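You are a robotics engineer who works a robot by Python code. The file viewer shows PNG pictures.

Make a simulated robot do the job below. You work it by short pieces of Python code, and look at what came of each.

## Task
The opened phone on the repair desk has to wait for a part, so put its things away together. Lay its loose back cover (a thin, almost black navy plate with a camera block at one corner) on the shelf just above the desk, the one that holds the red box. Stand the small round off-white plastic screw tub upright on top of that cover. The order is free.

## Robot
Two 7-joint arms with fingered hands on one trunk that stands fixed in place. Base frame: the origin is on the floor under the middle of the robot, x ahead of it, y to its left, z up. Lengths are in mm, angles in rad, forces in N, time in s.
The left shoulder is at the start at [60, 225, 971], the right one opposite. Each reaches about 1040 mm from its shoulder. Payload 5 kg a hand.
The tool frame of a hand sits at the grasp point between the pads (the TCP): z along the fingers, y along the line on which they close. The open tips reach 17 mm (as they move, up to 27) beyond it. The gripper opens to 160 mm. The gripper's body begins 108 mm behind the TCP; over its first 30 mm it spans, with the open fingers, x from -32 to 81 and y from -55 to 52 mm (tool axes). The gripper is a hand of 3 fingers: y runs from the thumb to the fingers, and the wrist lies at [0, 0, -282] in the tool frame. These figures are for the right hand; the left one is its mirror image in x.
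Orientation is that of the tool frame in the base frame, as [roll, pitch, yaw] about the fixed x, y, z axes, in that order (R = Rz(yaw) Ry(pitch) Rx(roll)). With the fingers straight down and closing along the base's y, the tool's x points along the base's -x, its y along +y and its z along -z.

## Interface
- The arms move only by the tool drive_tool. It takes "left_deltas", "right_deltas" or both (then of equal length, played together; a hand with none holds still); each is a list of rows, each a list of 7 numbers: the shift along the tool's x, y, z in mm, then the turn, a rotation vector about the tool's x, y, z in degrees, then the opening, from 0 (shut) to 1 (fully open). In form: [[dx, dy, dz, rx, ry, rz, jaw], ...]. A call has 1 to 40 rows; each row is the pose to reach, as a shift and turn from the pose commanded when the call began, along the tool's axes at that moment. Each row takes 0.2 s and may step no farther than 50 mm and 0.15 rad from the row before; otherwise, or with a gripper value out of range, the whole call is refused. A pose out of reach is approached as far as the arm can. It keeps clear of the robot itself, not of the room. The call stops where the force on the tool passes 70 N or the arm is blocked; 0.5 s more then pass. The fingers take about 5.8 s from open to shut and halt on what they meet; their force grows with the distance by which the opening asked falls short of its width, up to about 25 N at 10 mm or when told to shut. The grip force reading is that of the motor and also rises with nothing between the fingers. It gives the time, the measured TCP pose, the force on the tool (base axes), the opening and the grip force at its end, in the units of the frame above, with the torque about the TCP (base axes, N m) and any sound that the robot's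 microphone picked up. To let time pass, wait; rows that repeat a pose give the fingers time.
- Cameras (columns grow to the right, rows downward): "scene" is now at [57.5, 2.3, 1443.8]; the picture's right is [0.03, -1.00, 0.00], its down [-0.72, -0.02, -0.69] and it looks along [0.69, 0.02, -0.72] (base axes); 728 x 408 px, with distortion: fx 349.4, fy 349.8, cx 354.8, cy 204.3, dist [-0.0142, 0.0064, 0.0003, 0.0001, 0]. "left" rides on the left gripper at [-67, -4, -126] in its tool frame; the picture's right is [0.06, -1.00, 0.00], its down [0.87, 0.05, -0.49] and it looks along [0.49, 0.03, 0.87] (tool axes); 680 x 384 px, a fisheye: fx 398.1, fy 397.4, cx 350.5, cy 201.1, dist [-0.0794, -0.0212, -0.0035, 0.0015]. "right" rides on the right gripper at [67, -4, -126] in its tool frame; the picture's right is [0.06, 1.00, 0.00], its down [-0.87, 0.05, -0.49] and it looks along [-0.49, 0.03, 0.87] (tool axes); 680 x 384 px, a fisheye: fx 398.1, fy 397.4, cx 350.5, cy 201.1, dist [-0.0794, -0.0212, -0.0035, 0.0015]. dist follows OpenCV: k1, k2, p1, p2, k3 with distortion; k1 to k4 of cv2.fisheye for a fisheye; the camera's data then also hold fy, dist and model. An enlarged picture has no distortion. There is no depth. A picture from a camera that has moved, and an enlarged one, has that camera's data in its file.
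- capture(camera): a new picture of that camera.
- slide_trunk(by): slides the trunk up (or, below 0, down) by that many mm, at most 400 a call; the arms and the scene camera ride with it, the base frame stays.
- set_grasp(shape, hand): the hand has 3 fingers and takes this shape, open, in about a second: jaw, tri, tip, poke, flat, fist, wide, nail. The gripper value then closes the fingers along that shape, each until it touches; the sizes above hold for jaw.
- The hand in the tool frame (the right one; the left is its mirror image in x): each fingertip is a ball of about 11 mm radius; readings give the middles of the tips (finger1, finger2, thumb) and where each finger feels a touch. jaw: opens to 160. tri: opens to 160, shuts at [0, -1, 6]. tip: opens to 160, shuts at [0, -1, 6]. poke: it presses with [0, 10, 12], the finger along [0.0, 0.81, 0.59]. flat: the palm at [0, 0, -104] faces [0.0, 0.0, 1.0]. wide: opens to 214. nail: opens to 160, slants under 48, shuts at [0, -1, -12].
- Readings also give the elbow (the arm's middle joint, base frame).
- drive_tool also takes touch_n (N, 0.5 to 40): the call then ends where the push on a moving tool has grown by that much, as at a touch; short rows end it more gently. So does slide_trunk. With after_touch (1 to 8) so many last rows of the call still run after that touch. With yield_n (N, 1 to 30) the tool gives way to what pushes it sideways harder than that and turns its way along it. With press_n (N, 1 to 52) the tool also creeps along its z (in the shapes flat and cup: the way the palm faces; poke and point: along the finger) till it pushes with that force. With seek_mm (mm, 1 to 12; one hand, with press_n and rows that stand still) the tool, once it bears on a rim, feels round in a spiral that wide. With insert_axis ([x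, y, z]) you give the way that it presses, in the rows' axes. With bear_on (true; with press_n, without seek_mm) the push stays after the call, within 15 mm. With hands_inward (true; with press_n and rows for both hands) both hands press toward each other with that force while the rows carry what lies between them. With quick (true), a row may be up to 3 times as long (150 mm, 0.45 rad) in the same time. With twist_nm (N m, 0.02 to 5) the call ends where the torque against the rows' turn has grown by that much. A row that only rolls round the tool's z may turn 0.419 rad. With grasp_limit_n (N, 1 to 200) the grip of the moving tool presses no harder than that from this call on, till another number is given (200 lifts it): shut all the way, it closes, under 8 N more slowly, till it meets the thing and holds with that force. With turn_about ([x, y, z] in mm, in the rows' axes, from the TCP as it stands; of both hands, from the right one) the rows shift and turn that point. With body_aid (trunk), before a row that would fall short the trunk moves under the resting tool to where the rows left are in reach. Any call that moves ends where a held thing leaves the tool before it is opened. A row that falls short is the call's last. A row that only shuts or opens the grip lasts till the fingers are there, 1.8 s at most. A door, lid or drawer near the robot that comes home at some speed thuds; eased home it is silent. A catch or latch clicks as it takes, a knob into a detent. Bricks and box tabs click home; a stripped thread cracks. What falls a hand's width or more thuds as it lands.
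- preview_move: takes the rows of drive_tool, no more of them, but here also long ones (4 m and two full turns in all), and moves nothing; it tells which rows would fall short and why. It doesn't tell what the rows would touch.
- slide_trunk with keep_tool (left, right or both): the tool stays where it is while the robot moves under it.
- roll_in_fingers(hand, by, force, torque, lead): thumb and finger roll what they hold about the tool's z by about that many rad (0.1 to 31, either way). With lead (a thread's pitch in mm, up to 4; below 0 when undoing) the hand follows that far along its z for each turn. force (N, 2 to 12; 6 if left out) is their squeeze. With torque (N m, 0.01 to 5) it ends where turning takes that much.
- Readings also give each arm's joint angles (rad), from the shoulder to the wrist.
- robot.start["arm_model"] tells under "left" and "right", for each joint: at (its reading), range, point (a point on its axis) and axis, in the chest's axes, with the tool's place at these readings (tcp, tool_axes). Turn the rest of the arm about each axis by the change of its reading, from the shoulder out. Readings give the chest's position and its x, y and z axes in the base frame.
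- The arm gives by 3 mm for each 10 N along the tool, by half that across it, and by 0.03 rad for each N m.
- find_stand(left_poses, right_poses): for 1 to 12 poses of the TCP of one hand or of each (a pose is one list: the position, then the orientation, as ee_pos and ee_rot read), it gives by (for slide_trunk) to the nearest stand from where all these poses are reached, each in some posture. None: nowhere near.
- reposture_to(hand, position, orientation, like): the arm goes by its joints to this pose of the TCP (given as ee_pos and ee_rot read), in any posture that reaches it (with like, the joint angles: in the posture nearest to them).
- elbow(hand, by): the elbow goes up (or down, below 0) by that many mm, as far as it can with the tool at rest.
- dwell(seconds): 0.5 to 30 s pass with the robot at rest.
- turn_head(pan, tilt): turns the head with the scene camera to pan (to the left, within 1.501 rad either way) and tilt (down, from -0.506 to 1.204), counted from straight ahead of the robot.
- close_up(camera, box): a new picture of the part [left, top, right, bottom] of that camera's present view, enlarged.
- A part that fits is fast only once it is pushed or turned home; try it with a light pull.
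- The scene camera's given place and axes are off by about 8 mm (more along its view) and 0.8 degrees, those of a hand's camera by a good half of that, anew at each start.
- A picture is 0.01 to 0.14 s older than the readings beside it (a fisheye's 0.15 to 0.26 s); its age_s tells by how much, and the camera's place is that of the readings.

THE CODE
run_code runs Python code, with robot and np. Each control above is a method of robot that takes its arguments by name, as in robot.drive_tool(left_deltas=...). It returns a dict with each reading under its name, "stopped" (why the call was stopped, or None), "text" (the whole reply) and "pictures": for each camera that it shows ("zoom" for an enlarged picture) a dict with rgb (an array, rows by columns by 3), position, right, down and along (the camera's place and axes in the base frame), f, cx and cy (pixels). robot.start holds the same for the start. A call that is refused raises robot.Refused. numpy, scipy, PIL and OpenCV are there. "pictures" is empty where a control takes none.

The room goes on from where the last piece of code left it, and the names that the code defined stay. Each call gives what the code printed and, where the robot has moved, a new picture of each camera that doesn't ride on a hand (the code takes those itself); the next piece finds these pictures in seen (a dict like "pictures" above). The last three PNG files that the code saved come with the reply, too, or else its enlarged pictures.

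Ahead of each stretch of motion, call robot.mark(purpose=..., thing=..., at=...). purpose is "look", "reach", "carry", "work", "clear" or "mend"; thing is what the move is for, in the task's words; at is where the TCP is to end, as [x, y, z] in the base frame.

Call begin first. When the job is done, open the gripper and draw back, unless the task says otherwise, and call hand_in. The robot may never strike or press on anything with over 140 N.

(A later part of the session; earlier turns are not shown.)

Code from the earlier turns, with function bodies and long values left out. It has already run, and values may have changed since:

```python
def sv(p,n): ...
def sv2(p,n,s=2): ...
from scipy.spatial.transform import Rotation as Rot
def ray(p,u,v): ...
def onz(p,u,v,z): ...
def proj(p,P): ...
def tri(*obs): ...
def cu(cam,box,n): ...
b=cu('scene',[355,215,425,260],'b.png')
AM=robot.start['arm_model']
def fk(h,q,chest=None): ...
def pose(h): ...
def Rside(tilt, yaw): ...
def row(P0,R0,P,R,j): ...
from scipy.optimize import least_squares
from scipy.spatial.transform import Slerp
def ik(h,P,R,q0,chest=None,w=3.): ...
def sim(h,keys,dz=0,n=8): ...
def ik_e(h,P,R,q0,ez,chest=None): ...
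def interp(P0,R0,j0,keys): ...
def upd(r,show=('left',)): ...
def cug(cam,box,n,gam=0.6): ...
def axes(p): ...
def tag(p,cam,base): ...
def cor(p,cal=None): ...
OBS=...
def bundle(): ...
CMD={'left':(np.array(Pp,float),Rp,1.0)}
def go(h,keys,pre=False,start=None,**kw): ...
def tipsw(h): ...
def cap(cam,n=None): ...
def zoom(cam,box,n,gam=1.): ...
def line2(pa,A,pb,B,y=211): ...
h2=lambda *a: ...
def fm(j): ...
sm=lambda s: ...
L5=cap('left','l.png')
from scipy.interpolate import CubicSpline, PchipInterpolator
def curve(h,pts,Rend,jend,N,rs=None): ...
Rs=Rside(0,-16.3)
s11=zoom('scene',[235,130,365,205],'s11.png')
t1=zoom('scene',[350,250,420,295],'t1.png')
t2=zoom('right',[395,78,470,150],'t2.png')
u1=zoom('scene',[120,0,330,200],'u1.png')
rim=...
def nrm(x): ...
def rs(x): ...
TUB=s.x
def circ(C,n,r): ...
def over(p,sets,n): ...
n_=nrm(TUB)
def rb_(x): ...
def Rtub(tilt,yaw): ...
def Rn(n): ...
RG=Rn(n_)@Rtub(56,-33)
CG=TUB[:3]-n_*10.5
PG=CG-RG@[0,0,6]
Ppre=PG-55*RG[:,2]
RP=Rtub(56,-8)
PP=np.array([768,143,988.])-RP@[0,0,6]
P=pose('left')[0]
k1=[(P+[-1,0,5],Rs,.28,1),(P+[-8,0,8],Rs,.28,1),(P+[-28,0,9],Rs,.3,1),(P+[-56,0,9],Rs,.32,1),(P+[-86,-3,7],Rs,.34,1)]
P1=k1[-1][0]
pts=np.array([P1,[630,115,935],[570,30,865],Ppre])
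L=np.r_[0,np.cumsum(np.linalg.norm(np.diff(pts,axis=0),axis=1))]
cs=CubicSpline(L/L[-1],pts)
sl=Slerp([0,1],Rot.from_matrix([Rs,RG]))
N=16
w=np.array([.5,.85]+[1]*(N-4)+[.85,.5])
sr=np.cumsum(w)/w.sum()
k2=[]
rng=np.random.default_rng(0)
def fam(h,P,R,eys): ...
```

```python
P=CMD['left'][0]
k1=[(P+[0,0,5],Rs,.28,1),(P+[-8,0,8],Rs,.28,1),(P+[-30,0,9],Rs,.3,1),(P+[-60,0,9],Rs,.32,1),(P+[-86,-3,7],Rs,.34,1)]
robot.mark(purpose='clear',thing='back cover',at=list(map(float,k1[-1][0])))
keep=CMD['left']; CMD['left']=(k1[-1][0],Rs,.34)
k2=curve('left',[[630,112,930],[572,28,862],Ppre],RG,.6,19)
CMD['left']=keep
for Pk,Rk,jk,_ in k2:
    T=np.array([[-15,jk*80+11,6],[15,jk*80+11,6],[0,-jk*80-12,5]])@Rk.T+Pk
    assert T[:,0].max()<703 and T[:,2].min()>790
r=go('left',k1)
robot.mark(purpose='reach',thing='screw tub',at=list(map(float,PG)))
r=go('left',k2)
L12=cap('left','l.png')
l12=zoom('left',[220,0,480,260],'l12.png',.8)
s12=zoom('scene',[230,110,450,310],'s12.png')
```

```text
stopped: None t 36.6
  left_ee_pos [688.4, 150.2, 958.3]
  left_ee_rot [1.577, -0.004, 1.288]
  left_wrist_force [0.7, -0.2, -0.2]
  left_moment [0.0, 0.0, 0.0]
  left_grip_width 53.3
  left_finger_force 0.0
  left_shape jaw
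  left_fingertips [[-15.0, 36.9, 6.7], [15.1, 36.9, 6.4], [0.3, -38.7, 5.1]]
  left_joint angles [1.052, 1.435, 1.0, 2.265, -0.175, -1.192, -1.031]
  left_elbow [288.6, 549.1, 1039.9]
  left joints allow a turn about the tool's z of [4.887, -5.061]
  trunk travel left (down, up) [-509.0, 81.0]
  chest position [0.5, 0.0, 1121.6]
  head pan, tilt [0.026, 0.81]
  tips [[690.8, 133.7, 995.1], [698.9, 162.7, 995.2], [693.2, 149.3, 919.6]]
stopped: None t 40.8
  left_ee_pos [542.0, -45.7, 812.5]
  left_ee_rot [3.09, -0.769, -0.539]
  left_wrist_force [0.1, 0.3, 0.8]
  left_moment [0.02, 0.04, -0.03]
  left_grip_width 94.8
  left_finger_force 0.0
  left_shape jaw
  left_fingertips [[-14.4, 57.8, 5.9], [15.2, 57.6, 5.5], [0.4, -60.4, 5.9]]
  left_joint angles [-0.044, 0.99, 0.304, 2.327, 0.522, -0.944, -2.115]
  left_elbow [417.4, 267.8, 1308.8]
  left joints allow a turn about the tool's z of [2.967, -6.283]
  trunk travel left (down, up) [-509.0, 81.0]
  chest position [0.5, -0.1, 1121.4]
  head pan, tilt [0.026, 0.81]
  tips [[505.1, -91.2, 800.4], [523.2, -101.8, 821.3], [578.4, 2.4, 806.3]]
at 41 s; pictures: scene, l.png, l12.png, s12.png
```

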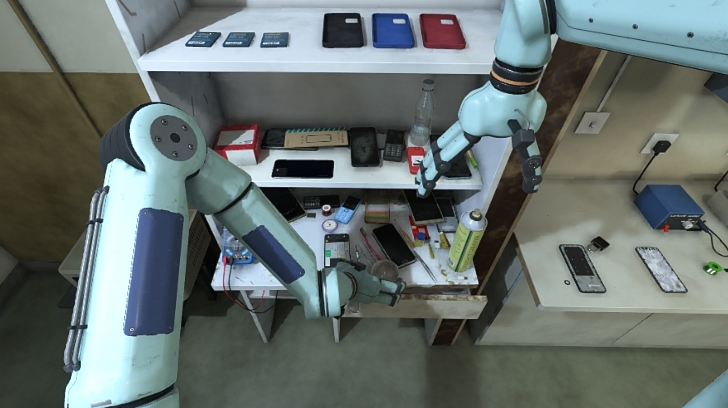

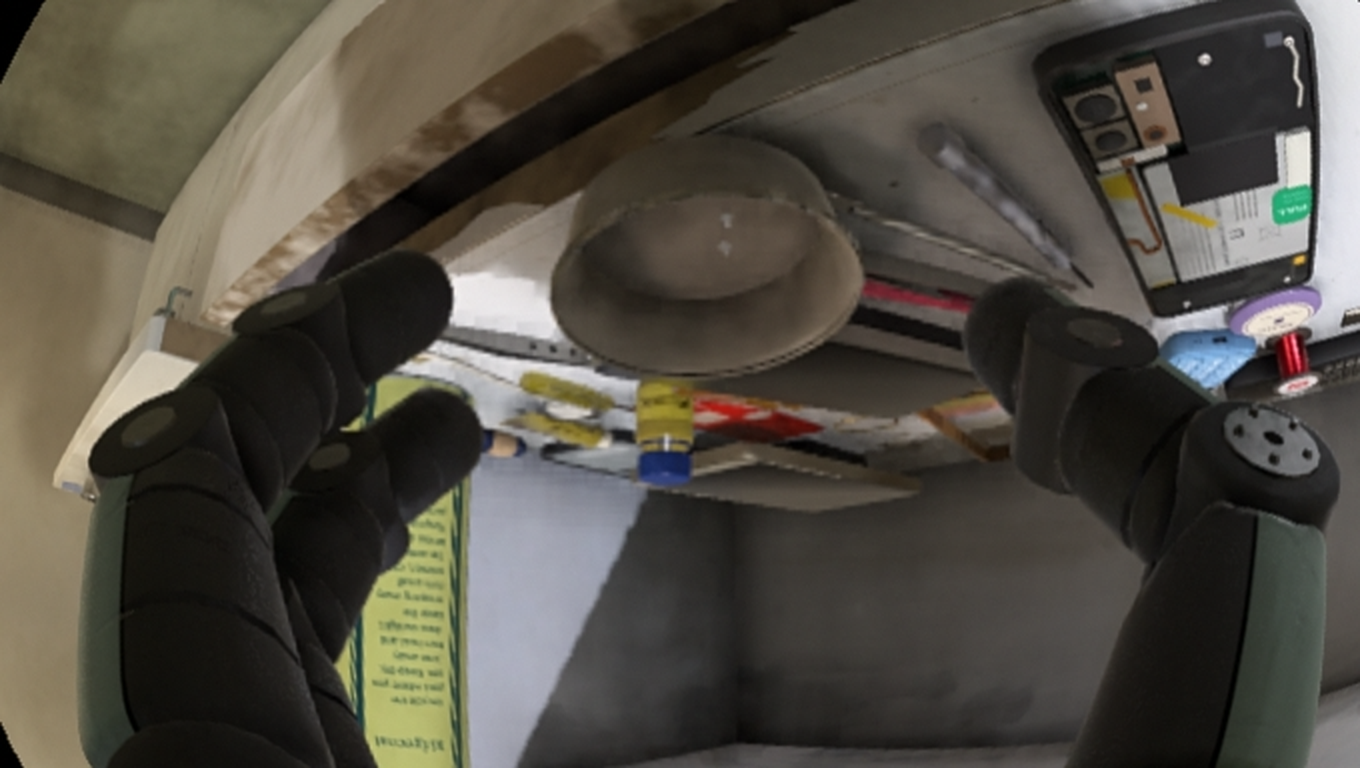

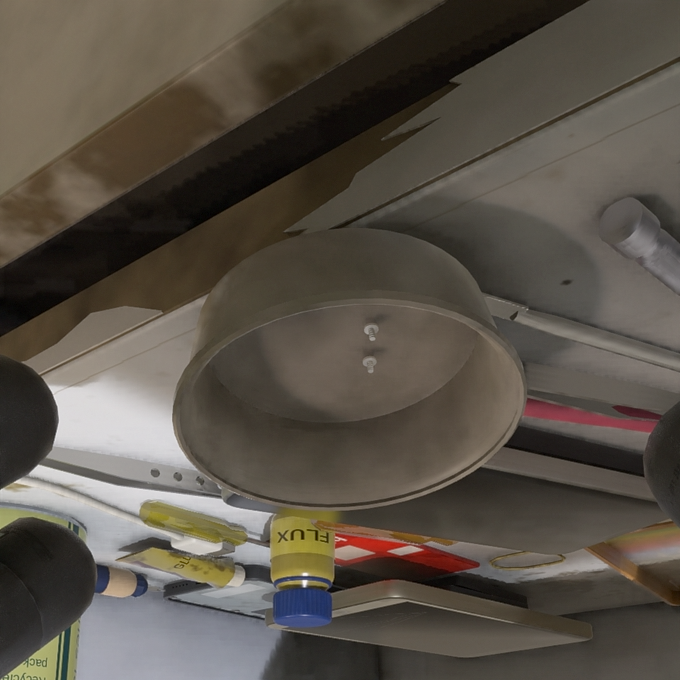

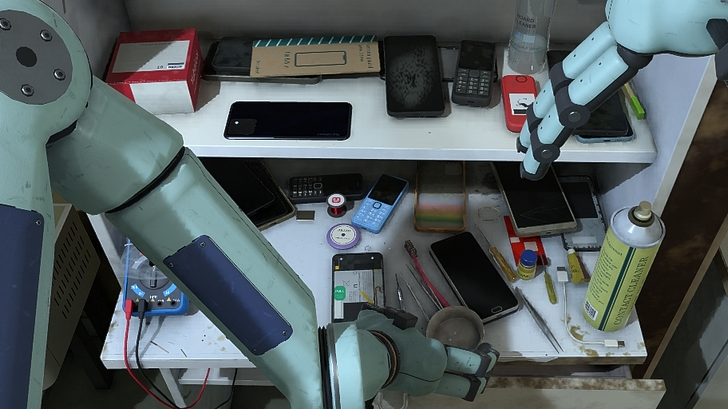

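```python
OBS['D_d1'].append((l12,566,282)); OBS['tubs1'].append((l12,369,363)); OBS['tubs2'].append((l12,371,330)); OBS['scr1'].append((L12,1204/2,59/2))
zD,zS=bundle()
rim=rim[:3]+[(l12,[(172,415),(527,392),(330,509),(355,302),(220,484),(470,472)]*2)]
s=least_squares(rs,TUB); TUB=s.x; n_=nrm(TUB); print('rim',TUB,np.round(s.fun,1),np.degrees(np.arctan(TUB[4:])))
def rb_(x):
    out=[]
    for p,pts,dr,dh in ((t1,[(365,338)],0,0),(b,[(358,360),(300,348),(420,346)],0,0),(t2,[(163,345)],0,0),(t1,[(370,138),(305,160),(440,163)],-1.3,-1.5),(l12,[(350,227),(240,262),(450,254)],0,0),(l12,[(330,422),(250,405),(440,391)],-1.3,-1.5)):
        C=TUB[:3]-n_*(x[0]+dh)
        for u,v in pts:
            o,dd=ray(cor(p),u,v); X=o+dd*((C-o)@n_)/(dd@n_); out.append(np.linalg.norm(X-C)-x[1]-dr)
    return out
s=least_squares(rb_,[25,33]); print(s.x,s.fun.round(1)); Ht,Rb=s.x
B=circ(TUB[:3]-n_*Ht,n_,Rb); print('bottom z range',B[:,2].min(),B[:,2].max())
over(l12,[(circ(TUB[:3],n_,TUB[3]),(255,0,0)),(B,(0,255,255))],'o1.png')
RG=Rn(n_)@Rtub(57,-33); CG=TUB[:3]-n_*11.5; PG=CG-RG@[0,-1,5.7]
print(PG)
for w in (58,46):
    T=np.array([[-15,w,6],[15,w,6],[0,-w-2,5.5]])@RG.T+PG; print(T.round(1),((T-TUB[:3])@n_).round(1))
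```

```text
scene [2.334 3.726 5.616] [-0.054  0.255  0.085]
left [-1.486  3.704  1.123] [ 0.109 -0.265  0.065]
right [-0.872 -0.503 -1.97 ] [ 0.167  0.259 -0.386]
zD,zS [750.205 970.732] cost 12.311159909850625
flash [576.4 278.6 753.4] [0.1, 0.3, 0.3, 0.5, 0.2, 0.5]
D_spot [647.6 192.4 750.2] [0.3, 0.1, 0.2, 0.3, 0.3]
D_yel [648.1 259.4 750.2] [0.1, 0.2, 0.1]
10A [607.8 309.8 784.7] [0.3, 0.4, 0.2, 0.1]
scr1 [568.7  61.2 757.8] [0.0, 0.6, 0.8, 0.0]
scr2 [712.1  90.9 757.1] [1.1, 2.5, 0.3, 1.2]
tubs1 [584.7 -71.6 762.9] [0.5, 0.2, 0.3, 0.1]
tubs2 [575.9 -65.  760.5] [0.4, 0.3, 0.3, 0.1]
D_stick [552.4 310.3 750.2] [0.7, 0.1, 0.3, 0.8]
D_FR [ 563.4 -327.3  750.2] [1.0, 0.5]
D_tw [ 566.1 -215.9  750.2] [0.6, 0.3]
S_spot [753.2 -30.7 970.7] [0.8, 0.7, 0.7]
S_FR [ 723.8 -317.4  970.7] [0.6, 0.3]
braid [757.2  91.8 758.5] [0.2, 0.0, 0.1]
D_d1 [599.2 -27.8 750.3] [0.2, 0.3, 0.9, 0.3]
D_d2 [574.5   4.  750.2] [0.1, 0.1]
[0.6, 1.3, 1.1, 1.1, 2.2]
rim [574.14  -70.275 782.344  37.993  -0.123   0.162] [-0.1 -0.3 -0.6  0.4 -0.4 -0.6 -0.2  0.  -0.2 -0.2 -0.5  0.5 -0.2 -0.9 -0.4  0.4 -0.  -0.4 -0.4  0.6  0.8 -0.   0.9  0.9 -0.3  0.7  0.3 -0.2  0.2 -0.1 -0.3
  0.7  0.3 -0.2  0.2 -0.1] [-6.997  9.183]
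[23.674 32.827] [ 0.  -0.2 -0.2  0.1 -0.1 -0.1 -0.5  0.   0.2 -0.3  0.5 -0.2  0.3  0.4]
bottom z range 752.6131550678055 765.6726642705386
[571.831 -70.529 775.245]
[[ 533.9 -116.   764.5]
 [ 552.7 -126.8  785.2]
 [ 607.8  -22.8  767.2]] [-19.9  -3.6 -11.3]
[[ 540.5 -106.   763.7]
 [ 559.3 -116.8  784.4]
 [ 601.2  -32.8  768.1]] [-19.9  -3.6 -11.3]
at 41 s; pictures: o1.png
```

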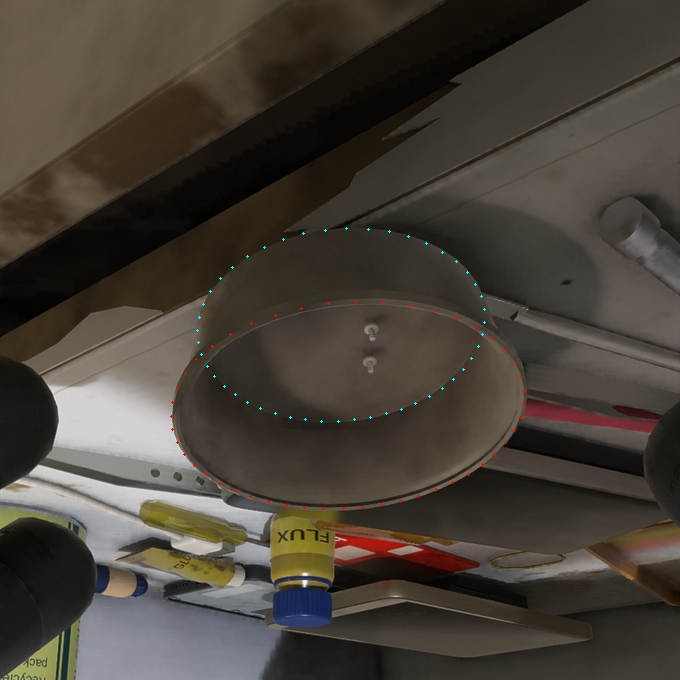

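```python
RG=Rn(n_)@Rtub(59,-33); CG=TUB[:3]-n_*8.6; PG=CG-RG@[0,-1,5.7]
print(PG)
robot.mark(purpose='reach',thing='screw tub',at=list(map(float,PG)))
r=go('left',curve('left',[PG],RG,.56,7))
L13=cap('left','l.png')
l13=zoom('left',[180,0,520,340],'l13.png',.7)
T=tipsw('left')-TUB[:3]; print((T@n_).round(1),np.linalg.norm(T-np.outer(T@n_,n_),axis=1))
r13=zoom('right',[375,60,490,170],'r13.png',.8)
```

```text
[571.609 -70.142 778.222]
stopped: None t 42.6
  left_ee_pos [572.1, -69.9, 774.9]
  left_ee_rot [3.051, -0.727, -0.522]
  left_wrist_force [-0.6, 0.0, 1.2]
  left_moment [-0.03, -0.01, -0.01]
  left_grip_width 89.5
  left_finger_force 0.0
  left_shape jaw
  left_fingertips [[-15.5, 56.1, 5.6], [15.3, 55.4, 5.8], [0.1, -56.7, 5.3]]
  left_joint angles [-0.075, 1.08, 0.269, 2.159, 0.496, -0.799, -2.164]
  left_elbow [430.7, 240.3, 1282.9]
  left joints allow a turn about the tool's z of [3.142, -6.283]
  trunk travel left (down, up) [-509.0, 81.0]
  chest position [0.6, -0.1, 1121.4]
  head pan, tilt [0.026, 0.81]
  tips [[534.2, -113.2, 764.2], [554.7, -124.1, 784.5], [606.1, -24.9, 767.2]]
[-19.8  -4.1 -11.5] [58.046 57.162 56.396]
at 43 s; pictures: scene, l.png, l13.png, r13.png
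```

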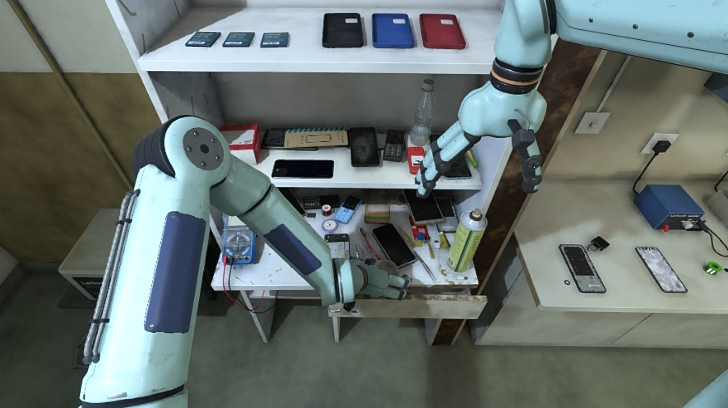

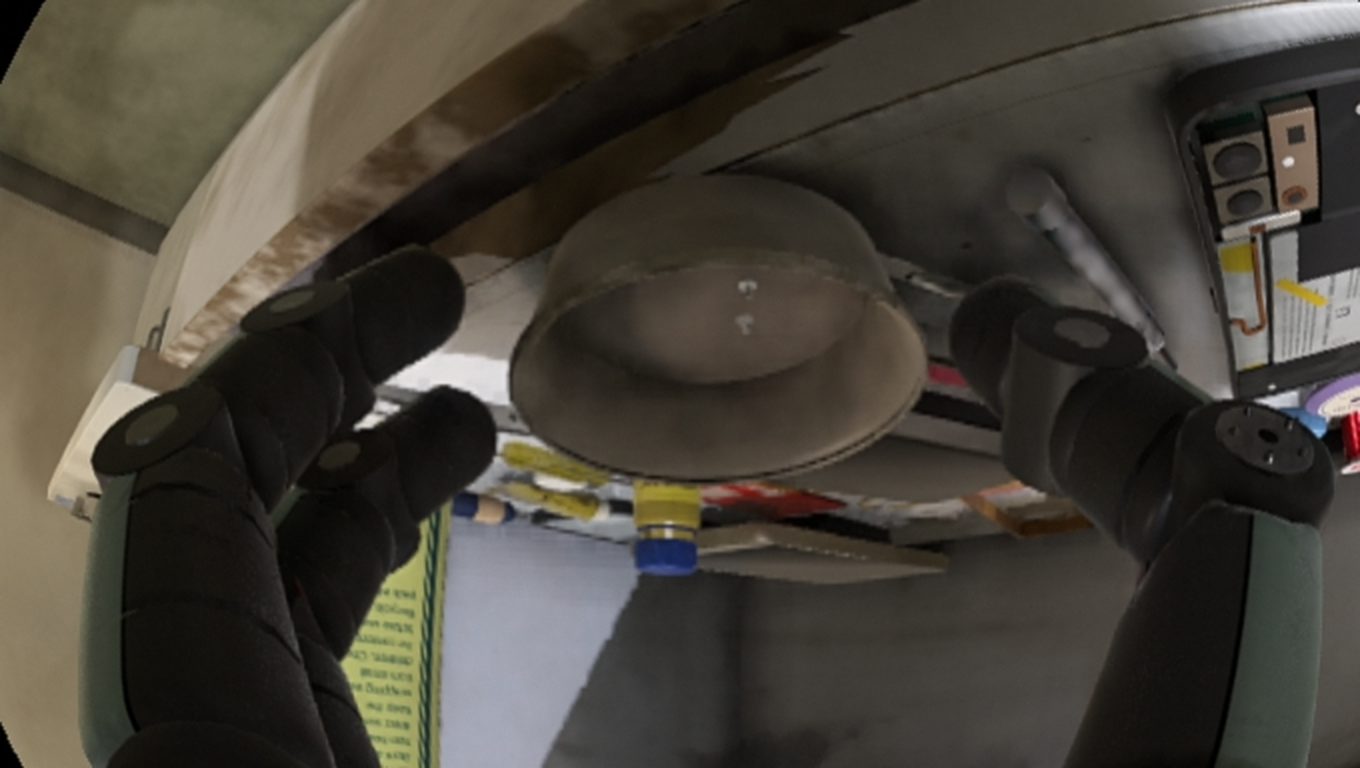

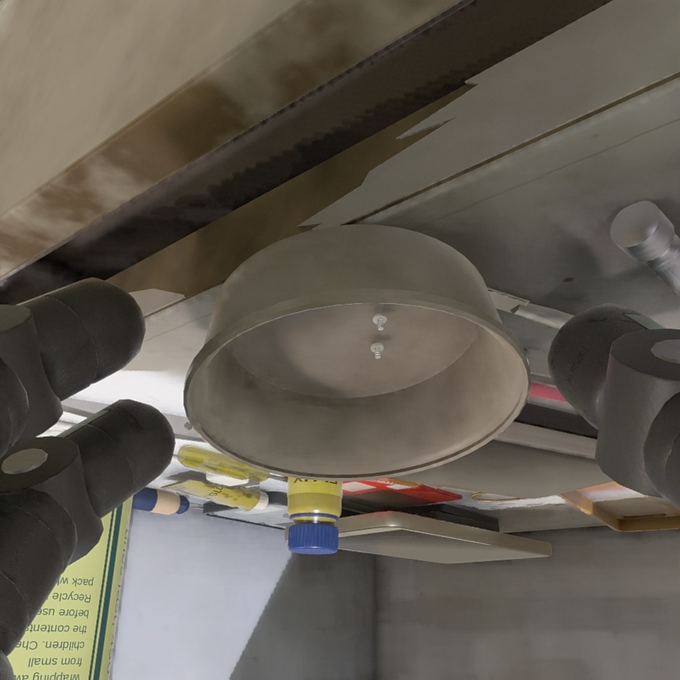

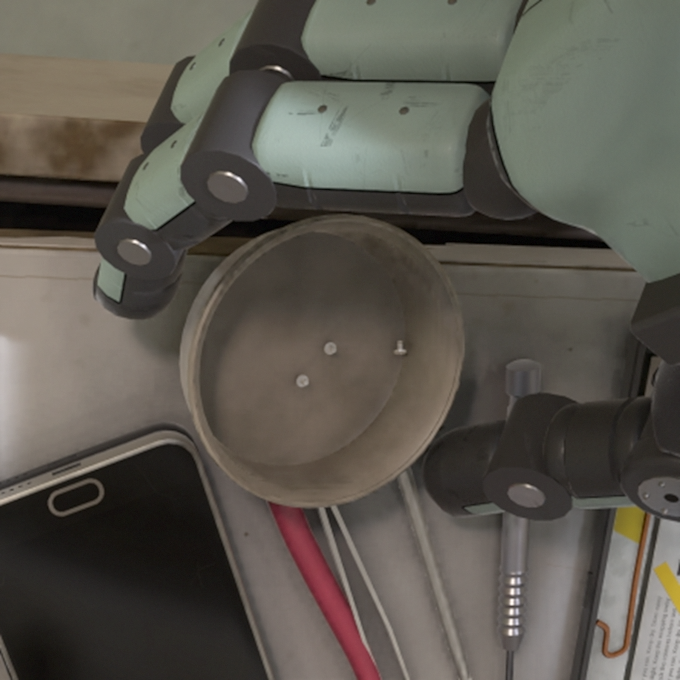

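```python
rim=rim[:4]+[(l13,[(184,400),(531,372),(345,479),(360,302)]*2)]
s=least_squares(rs,TUB); print(s.x,np.round(s.fun[-8:],1))
P=pose('left')[0]; CMD['left']=(P,RG,.56)
Pn=P+np.array([0,0.4,3.0])
r=go('left',[(Pn,RG,.53,2),(Pn,RG,0,1),(Pn,RG,0,1)],grasp_limit_n=6)
T=tipsw('left')-TUB[:3]; print((T@n_).round(1),np.linalg.norm(T-np.outer(T@n_,n_),axis=1))
l14=zoom('left',[180,0,520,340],'l14.png',.7)
r14=zoom('right',[375,60,490,170],'r14.png',.8)
```

```text
[574.745 -70.146 781.638  38.189  -0.112   0.166] [-1.2  0.9 -1.6  0.5 -1.2  0.9 -1.6  0.5]
stopped: None t 44.7
  left_ee_pos [572.0, -68.8, 777.9]
  left_ee_rot [3.051, -0.727, -0.522]
  left_wrist_force [-0.8, -0.6, 0.0]
  left_mean force [0.17, -0.1, 0.53]
  left_moment [-0.02, 0.01, 0.0]
  left_grip_width 65.5
  left_finger_force 5.6
  left_shape jaw
  left_fingertips [[-14.8, 42.8, 6.3], [14.8, 44.9, 4.7], [0.0, -44.6, 4.9]]
  left_touch [[-12.1, 35.5, 6.2], [12.1, 36.9, 6.1], [-0.5, -36.1, 0.7]]
  left_joint angles [-0.077, 1.072, 0.269, 2.164, 0.496, -0.796, -2.166]
  left_elbow [427.4, 244.0, 1283.3]
  left joints allow a turn about the tool's z of [3.142, -6.283]
  trunk travel left (down, up) [-509.0, 81.0]
  chest position [0.6, -0.1, 1121.4]
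  head pan, tilt [0.026, 0.81]
  tips [[542.3, -101.5, 766.3], [559.4, -113.6, 787.3], [599.1, -33.6, 771.2]]
[-16.9  -0.3  -8.1] [44.346 46.062 44.962]
at 45 s; pictures: scene, l14.png, r14.png
```

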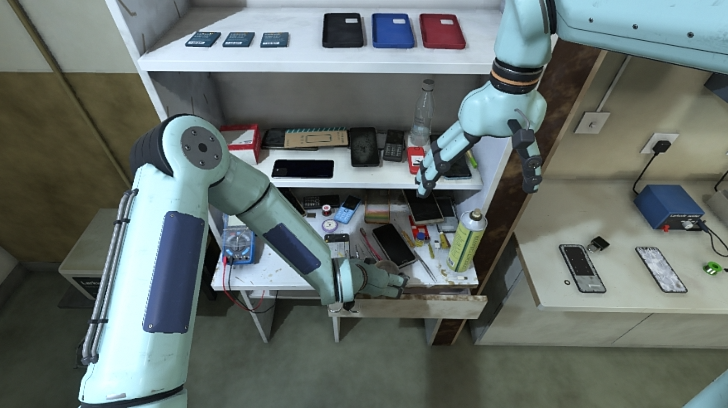

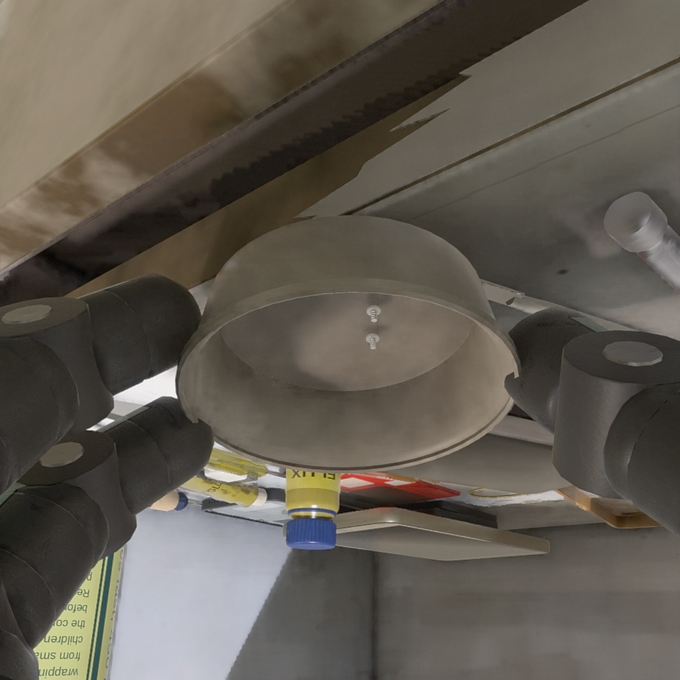

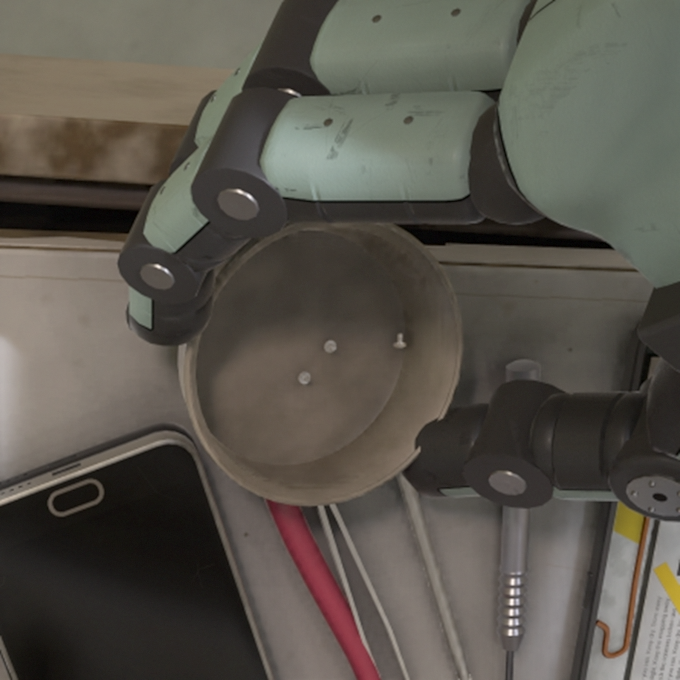

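```python
UE=tri((cor(u1),193,144),(cor(L5),25/2,630/2)); print('upper shelf corner',UE)
P,Rm=pose('left'); CMD['left']=(P,RG,0)
RP=Rtub(57.5,-5); PP=np.array([769,150,989.])-RP@[0,-.7,5.5]
robot.mark(purpose='carry',thing='screw tub',at=list(map(float,PP)))
keys=curve('left',[P+[-2,2,35],[585,-15,890],[630,75,990],[700,135,1022],PP+[0,0,14]],RP,0,24,rs=lambda s:float(np.clip((s-.02)/.6,0,1)))
# level the tub early, keep it level while yawing
kk=[]
for i,(Pk,Rk,jk,nn) in enumerate(keys):
    lev=float(np.clip((i-2)/6,0,1)); yw=sm(float(np.clip((i-3)/15,0,1)))
    Rt=Rot.from_rotvec(Rot.from_matrix(Rn(n_)).as_rotvec()*(1-lev)).as_matrix()
    kk.append((Pk,Rt@Rtub(59-1.5*yw,-33+28*yw),0,1))
W=np.array([k[0]-282*k[1][:,2] for k in kk]); dmin=np.hypot(W[:,0]-UE[0][0],W[:,2]-UE[0][2]).min(); print('wrist to upper edge',dmin)
print(np.array([k[0] for k in kk]).round().tolist())
txt=robot.preview_move(left_deltas=interp(*CMD['left'],kk+[(PP,RP,0,2)]))['text']; print(txt)
```

```text
upper shelf corner (array([ 675.1,  407.5, 1290. ]), [2.9, 2.9])
wrist to upper edge 74.75355180290667
[[572.0, -69.0, 780.0], [571.0, -69.0, 787.0], [570.0, -68.0, 797.0], [570.0, -67.0, 810.0], [571.0, -64.0, 825.0], [573.0, -55.0, 842.0], [577.0, -41.0, 860.0], [582.0, -25.0, 878.0], [587.0, -9.0, 897.0], [593.0, 7.0, 918.0], [601.0, 24.0, 939.0], [609.0, 42.0, 959.0], [619.0, 59.0, 977.0], [631.0, 76.0, 991.0], [646.0, 94.0, 1003.0], [664.0, 112.0, 1013.0], [683.0, 126.0, 1020.0], [701.0, 135.0, 1022.0], [717.0, 141.0, 1021.0], [733.0, 145.0, 1018.0], [747.0, 148.0, 1015.0], [757.0, 149.0, 1011.0], [764.0, 149.0, 1009.0], [766.0, 150.0, 1008.0]]
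every row is in reach
left fingertips at the last pose, as now bent (base frame): [[753.0, 107.0, 981.0], [777.0, 102.0, 998.0], [772.0, 193.0, 991.0]]
at 45 s; pictures: scene
```

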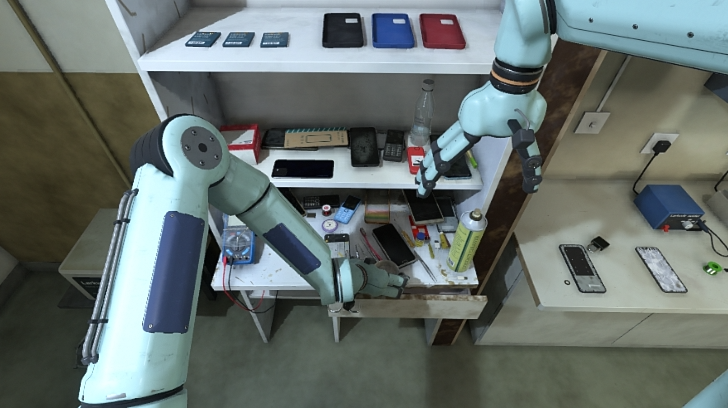

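```python
r=go('left',kk)
L15=cap('left','l.png')
l15=zoom('left',[180,0,520,340],'l15.png',.7)
s15=zoom('scene',[235,120,365,195],'s15.png')
```

```text
stopped: None t 49.8
  left_ee_pos [766.6, 147.4, 1009.5]
  left_ee_rot [-3.139, -0.563, -0.087]
  left_wrist_force [0.9, 0.1, -0.1]
  left_moment [0.01, 0.0, -0.03]
  left_grip_width 64.9
  left_finger_force 6.2
  left_shape jaw
  left_fingertips [[-14.7, 42.2, 5.9], [15.1, 44.1, 5.5], [0.0, -43.9, 4.5]]
  left_touch [[-11.7, 33.5, 5.0], [10.4, 36.4, 6.0], [0.1, -34.9, 3.3]]
  left_joint angles [-0.833, 0.916, -1.045, 1.637, 0.745, 0.565, -2.374]
  left_elbow [308.3, 94.3, 1409.7]
  left joints allow a turn about the tool's z of [2.094, -5.934]
  trunk travel left (down, up) [-509.0, 81.0]
  chest position [0.6, -0.1, 1121.2]
  head pan, tilt [0.026, 0.81]
  tips [[753.7, 106.2, 996.6], [778.5, 102.1, 1012.8], [772.7, 190.9, 1005.8]]
at 50 s; pictures: scene, l.png, l15.png, s15.png
```

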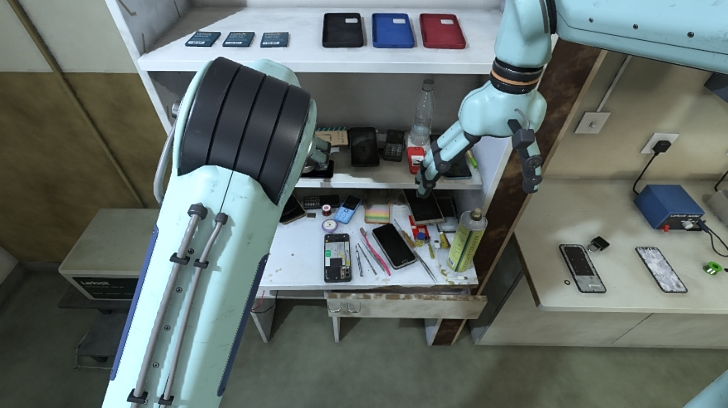

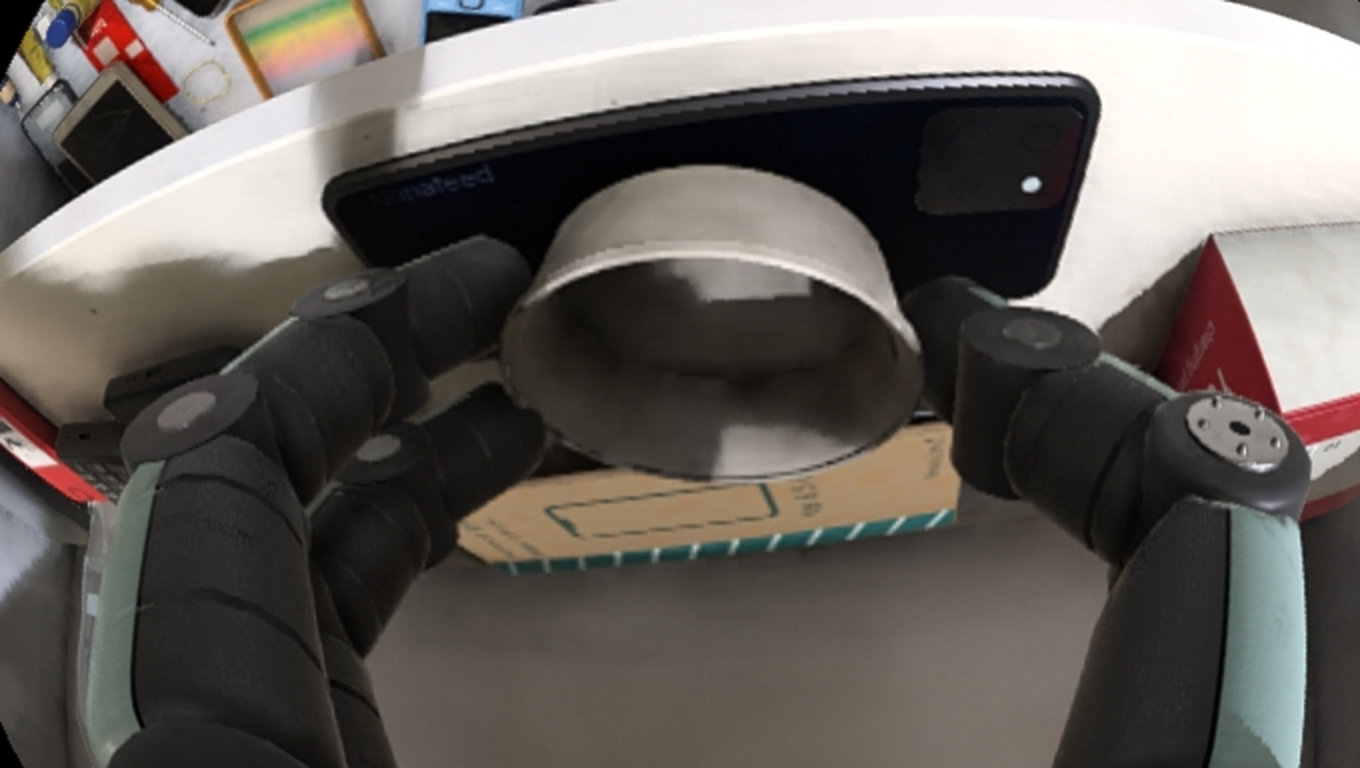

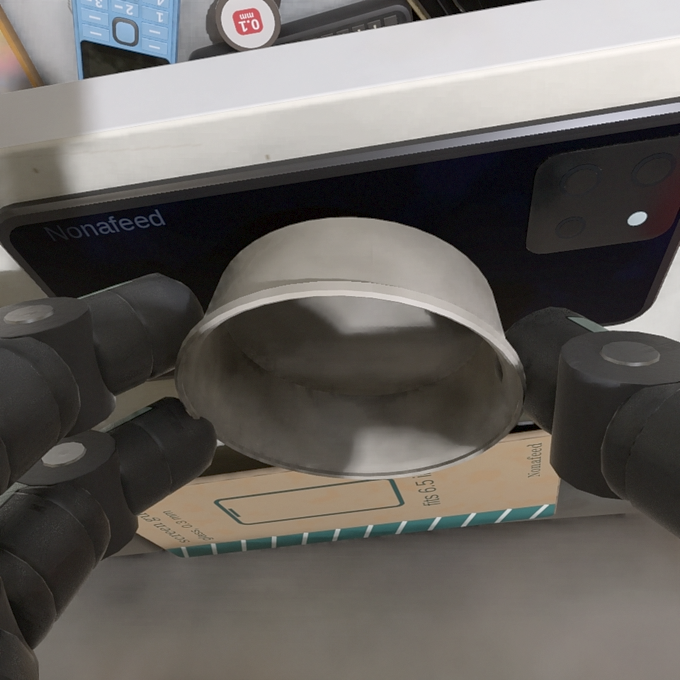

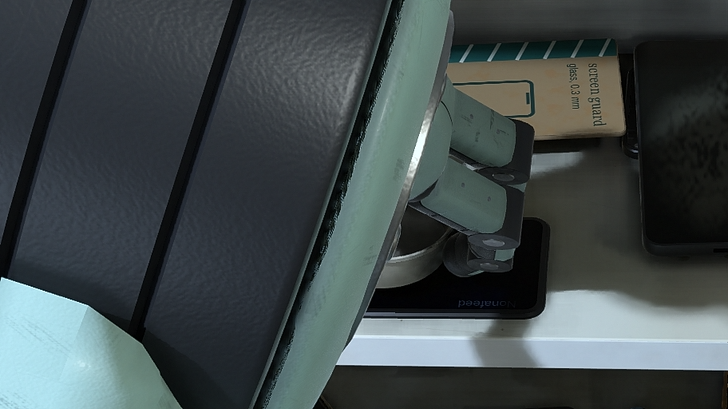

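```python
t3=zoom('scene',[350,250,420,295],'t3.png')
r15=zoom('right',[375,60,490,170],'r15.png',.8)
Rr=cap('right'); print(proj(cor(Rr),[[769,150,1000]]))
r16=zoom('right',[520,270,630,380],'r16.png',.8)
rim2=[(l15,[(175,380),(525,385),(350,479),(330,291),(250,462),(450,462),(220,316),(450,314)])]
def rs2(x):
    n=nrm(np.r_[x[:3],38,x[3:]]); out=[]
    for p,pts in rim2:
        for u,v in pts:
            o,dd=ray(cor(p),u,v); X=o+dd*((x[:3]-o)@n)/(dd@n); out.append(np.linalg.norm(X-x[:3])-38)
    return out
s=least_squares(rs2,[769,148,1013,0,0]); print(s.x,np.round(s.fun,1))
for n,(u,v) in dict(F1=(200,170),F2=(550,116),B=(620,324),blk=(528,240)).items(): print(n,onz(cor(l15),u,v,971.5).round(1))
```

```text
[[582.267 319.201]]
[ 769.338  148.238 1015.135   -0.052   -0.052] [-0.6  0.6  0.   0.1  0.2 -0.3  0.5 -0.7]
F1 [736.9 122.5 971.5]
F2 [736.1 196.  971.5]
B [813.7 227.5 971.5]
blk [771.7 195.6 971.5]
at 50 s; pictures: t3.png, r15.png, r16.png
```

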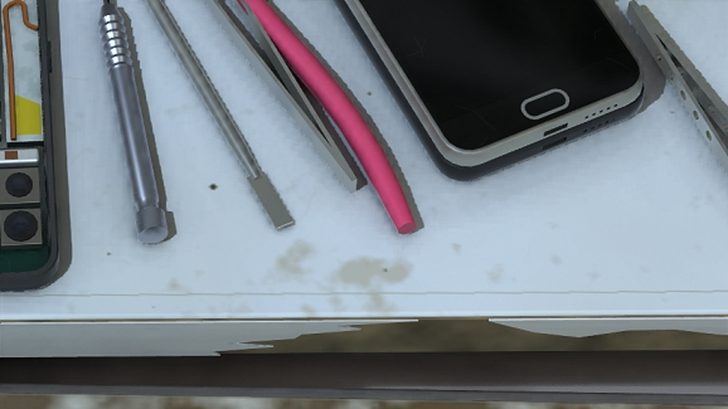

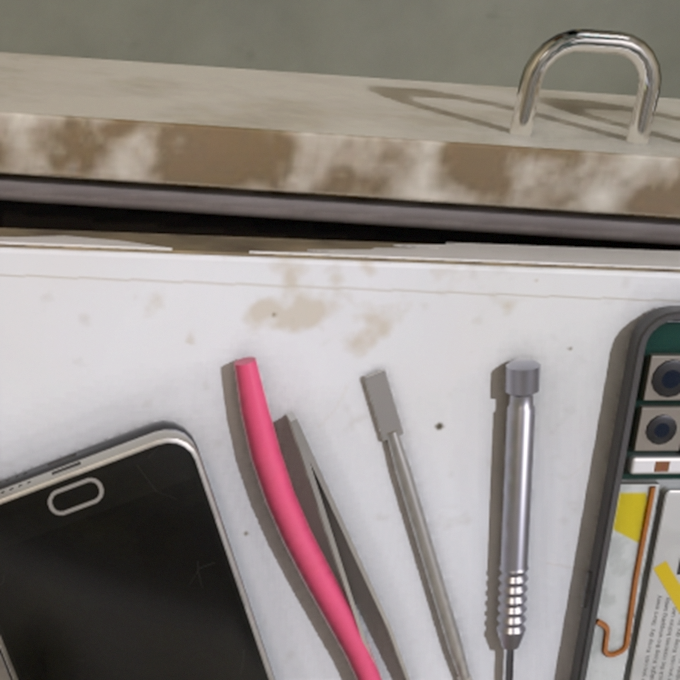

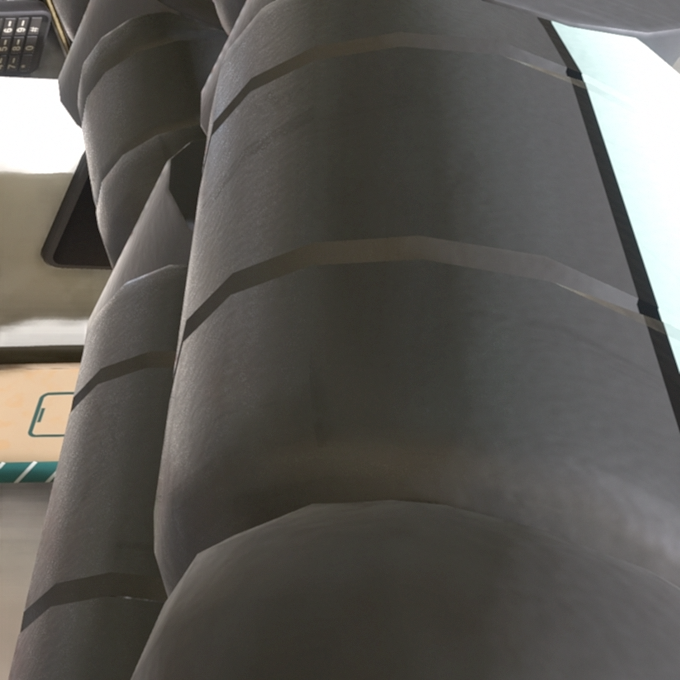

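```python
P,_=pose('left'); CMD['left']=(P,RP,0)
Bc=np.array([770.6,149.5,991.5]); Rx=Rot.from_euler('x',-5,degrees=True).as_matrix()
RP2=Rx@RP; Pend=np.array([772,150.5,975.6])+Rx@(P-Bc); print(Pend)
robot.mark(purpose='carry',thing='screw tub',at=list(map(float,Pend)))
r=go('left',[(Pend+[0,0,5],RP2,0,3),(Pend+[0,0,-2],RP2,0,5)],touch_n=3)
l16=zoom('left',[180,0,520,340],'l16.png',.6)
s16=zoom('scene',[280,140,350,190],'s16.png',.7)
```

```text
[768.    149.977 993.715]
stopped: stopped in row 7 (left hand): the force on the tool changed by as much as was asked; the commanded pose now lies on the row's line, as far along as the tool got t 51.6
  left_ee_pos [767.0, 151.4, 998.3]
  left_ee_rot [3.038, -0.57, -0.028]
  left_wrist_force [-0.7, -0.2, 1.6]
  left_moment [-0.06, 0.05, -0.04]
  left_grip_width 64.9
  left_finger_force 6.3
  left_shape jaw
  left_fingertips [[-14.7, 42.2, 5.9], [15.1, 44.1, 5.5], [0.0, -43.9, 4.5]]
  left_touch [[-13.8, 36.0, 8.7], [10.6, 37.5, 5.9], [0.3, -34.7, 3.9]]
  left_joint angles [-0.745, 0.866, -0.953, 1.655, 0.833, 0.541, -2.463]
  left_elbow [314.4, 125.8, 1412.0]
  left joints allow a turn about the tool's z of [2.094, -5.934]
  trunk travel left (down, up) [-509.0, 81.0]
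  chest position [0.5, -0.1, 1120.2]
  head pan, tilt [0.026, 0.81]
  stopped in row 7 (left hand) the force on the tool changed by as much as was asked; the commanded pose now lies on the row's line, as far along as the tool got
  tips [[754.2, 109.2, 989.1], [779.0, 106.6, 1005.7], [773.1, 194.4, 990.7]]
at 52 s; pictures: scene, l16.png, s16.png
```

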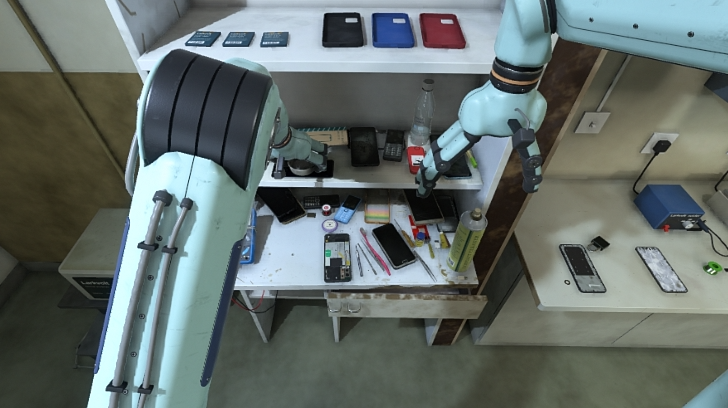

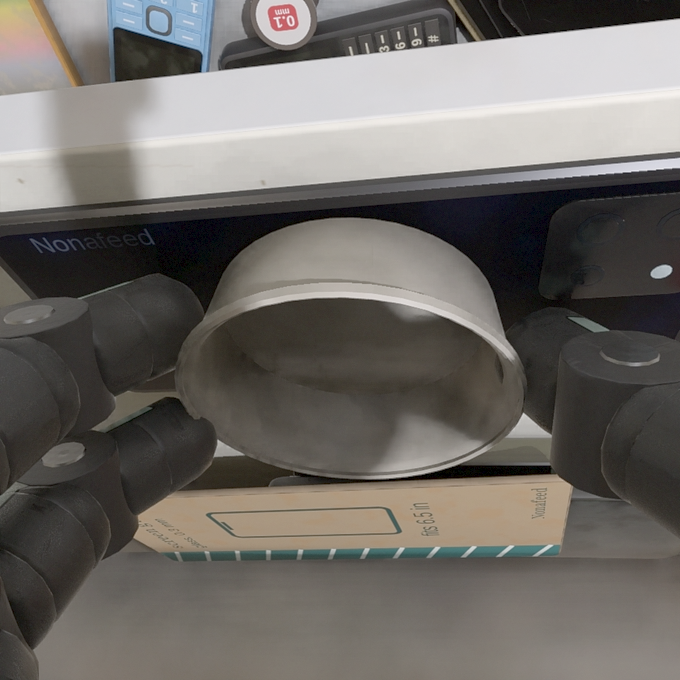

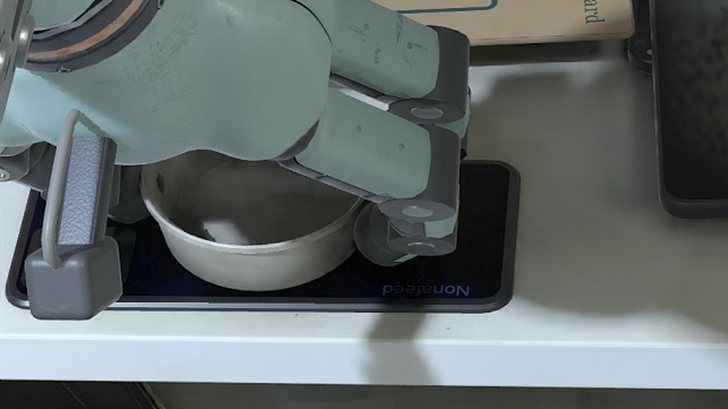

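```python
rimP=[(l16,[(175,380),(525,385),(350,479),(330,292),(250,462),(450,462),(220,317),(450,315)]),(s16,[(140,185),(245,254),(175,232),(320,235)])]
botP=[(l16,[(350,217),(250,246),(450,246)]),(s16,[(255,290),(200,278),(310,280)])]
def rs3(x):
    n=nrm(np.r_[x[:3],38,x[3:]]); out=[]
    for S_,C,rad in((rimP,x[:3],38),(botP,x[:3]-n*23.7,32.8)):
      for p,pts in S_:
        for u,v in pts:
            o,dd=ray(cor(p),u,v); X=o+dd*((C-o)@n)/(dd@n); out.append(np.linalg.norm(X-C)-rad)
    return out
s=least_squares(rs3,[769,148,1003,0,0]); print(s.x,np.round(s.fun,1)); nn=nrm(np.r_[s.x[:3],38,s.x[3:]]); Bz=circ(s.x[:3]-nn*23.7,nn,32.8); print(Bz.mean(0),Bz[:,2].min(),Bz[:,2].max())
print('shelf dot',tri((cor(l16),264,182),(cor(s16),282,323)),'dot2',tri((cor(l16),20,180),(cor(s16),448,327)),'N',tri((cor(l16),35,252),(cor(s16),469,286)),'d',tri((cor(l16),154,244),(cor(s16),384,285)))
print('flash',tri((cor(l16),661,272),(cor(s11),242,218)),tri((cor(l15),637,219),(cor(s11),242,218)))
```

```text
[ 767.564  150.894 1003.246   -0.05     0.042] [-0.2 -0.6 -0.2 -0.3  0.3 -1.   0.6 -1.7  1.6  2.1  0.5  0.6 -0.3 -0.4 -0.7 -0.8  0.8 -1.6]
[768.74  149.898 979.596] 977.4662765158773 981.7264381319503
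shelf dot (array([720.6, 141.1, 981.5]), [2.0, 2.0]) dot2 (array([723.9,  90.1, 975.2]), [0.1, 0.1]) N (array([740. ,  84.5, 978.5]), [0.1, 0.1]) d (array([740. , 111.7, 978.3]), [0.1, 0.1])
flash (array([776.7, 225.1, 961.9]), [0.5, 0.5]) (array([779.6, 226.3, 960.3]), [1.2, 1.2])
at 52 s; pictures: none, as the robot has not moved
```

```python
P,Rm=pose('left'); CMD['left']=(P,Rm,0)
Pout=np.array([600,255,1090.])
robot.mark(purpose='clear',thing='screw tub',at=list(map(float,Pout)))
r=go('left',[(P,Rm,.44,1),(P,Rm,.6,1)])
l17=zoom('left',[180,0,520,340],'l17.png',.6)
s17=zoom('scene',[280,140,350,190],'s17.png',.7)
kout=curve('left',[P+[-24,2,30],[680,185,1070],Pout],Rtub(57,-25),1.0,15,rs=lambda s:float(np.clip((s-.2)/.8,0,1)))
W=np.array([k[0]-282*k[1][:,2] for k in kout]); print(np.hypot(W[:,0]-675,W[:,2]-1290).min())
go('left',kout,pre=True)
```

```text
stopped: None t 53.6
  left_ee_pos [767.1, 151.7, 998.3]
  left_ee_rot [3.045, -0.571, -0.03]
  left_wrist_force [0.2, -0.3, 1.3]
  left_mean force [-0.04, -0.21, 0.98]
  left_moment [0.13, -0.01, -0.01]
  left_grip_width 97.4
  left_finger_force 0.1
  left_shape jaw
  left_fingertips [[-14.8, 57.9, 6.2], [15.3, 58.6, 6.6], [-0.5, -65.5, 3.3]]
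  left_touch [None, None, [-7.7, -73.4, 15.3]]
  left_joint angles [-0.747, 0.867, -0.955, 1.655, 0.833, 0.539, -2.461]
  left_elbow [316.4, 125.9, 1413.2]
  left joints allow a turn about the tool's z of [2.094, -5.934]
  trunk travel left (down, up) [-509.0, 81.0]
  chest position [0.6, -0.1, 1120.3]
  head pan, tilt [0.026, 0.81]
  tips [[753.2, 93.9, 989.8], [778.7, 92.4, 1005.8], [773.8, 216.4, 990.0]]
79.69132446146506
every row is in reach
left fingertips at the last pose, as now bent (base frame): [[567.0, 206.0, 1076.0], [589.0, 195.0, 1092.0], [628.0, 308.0, 1085.0]]
at 54 s; pictures: scene, l17.png, s17.png
```

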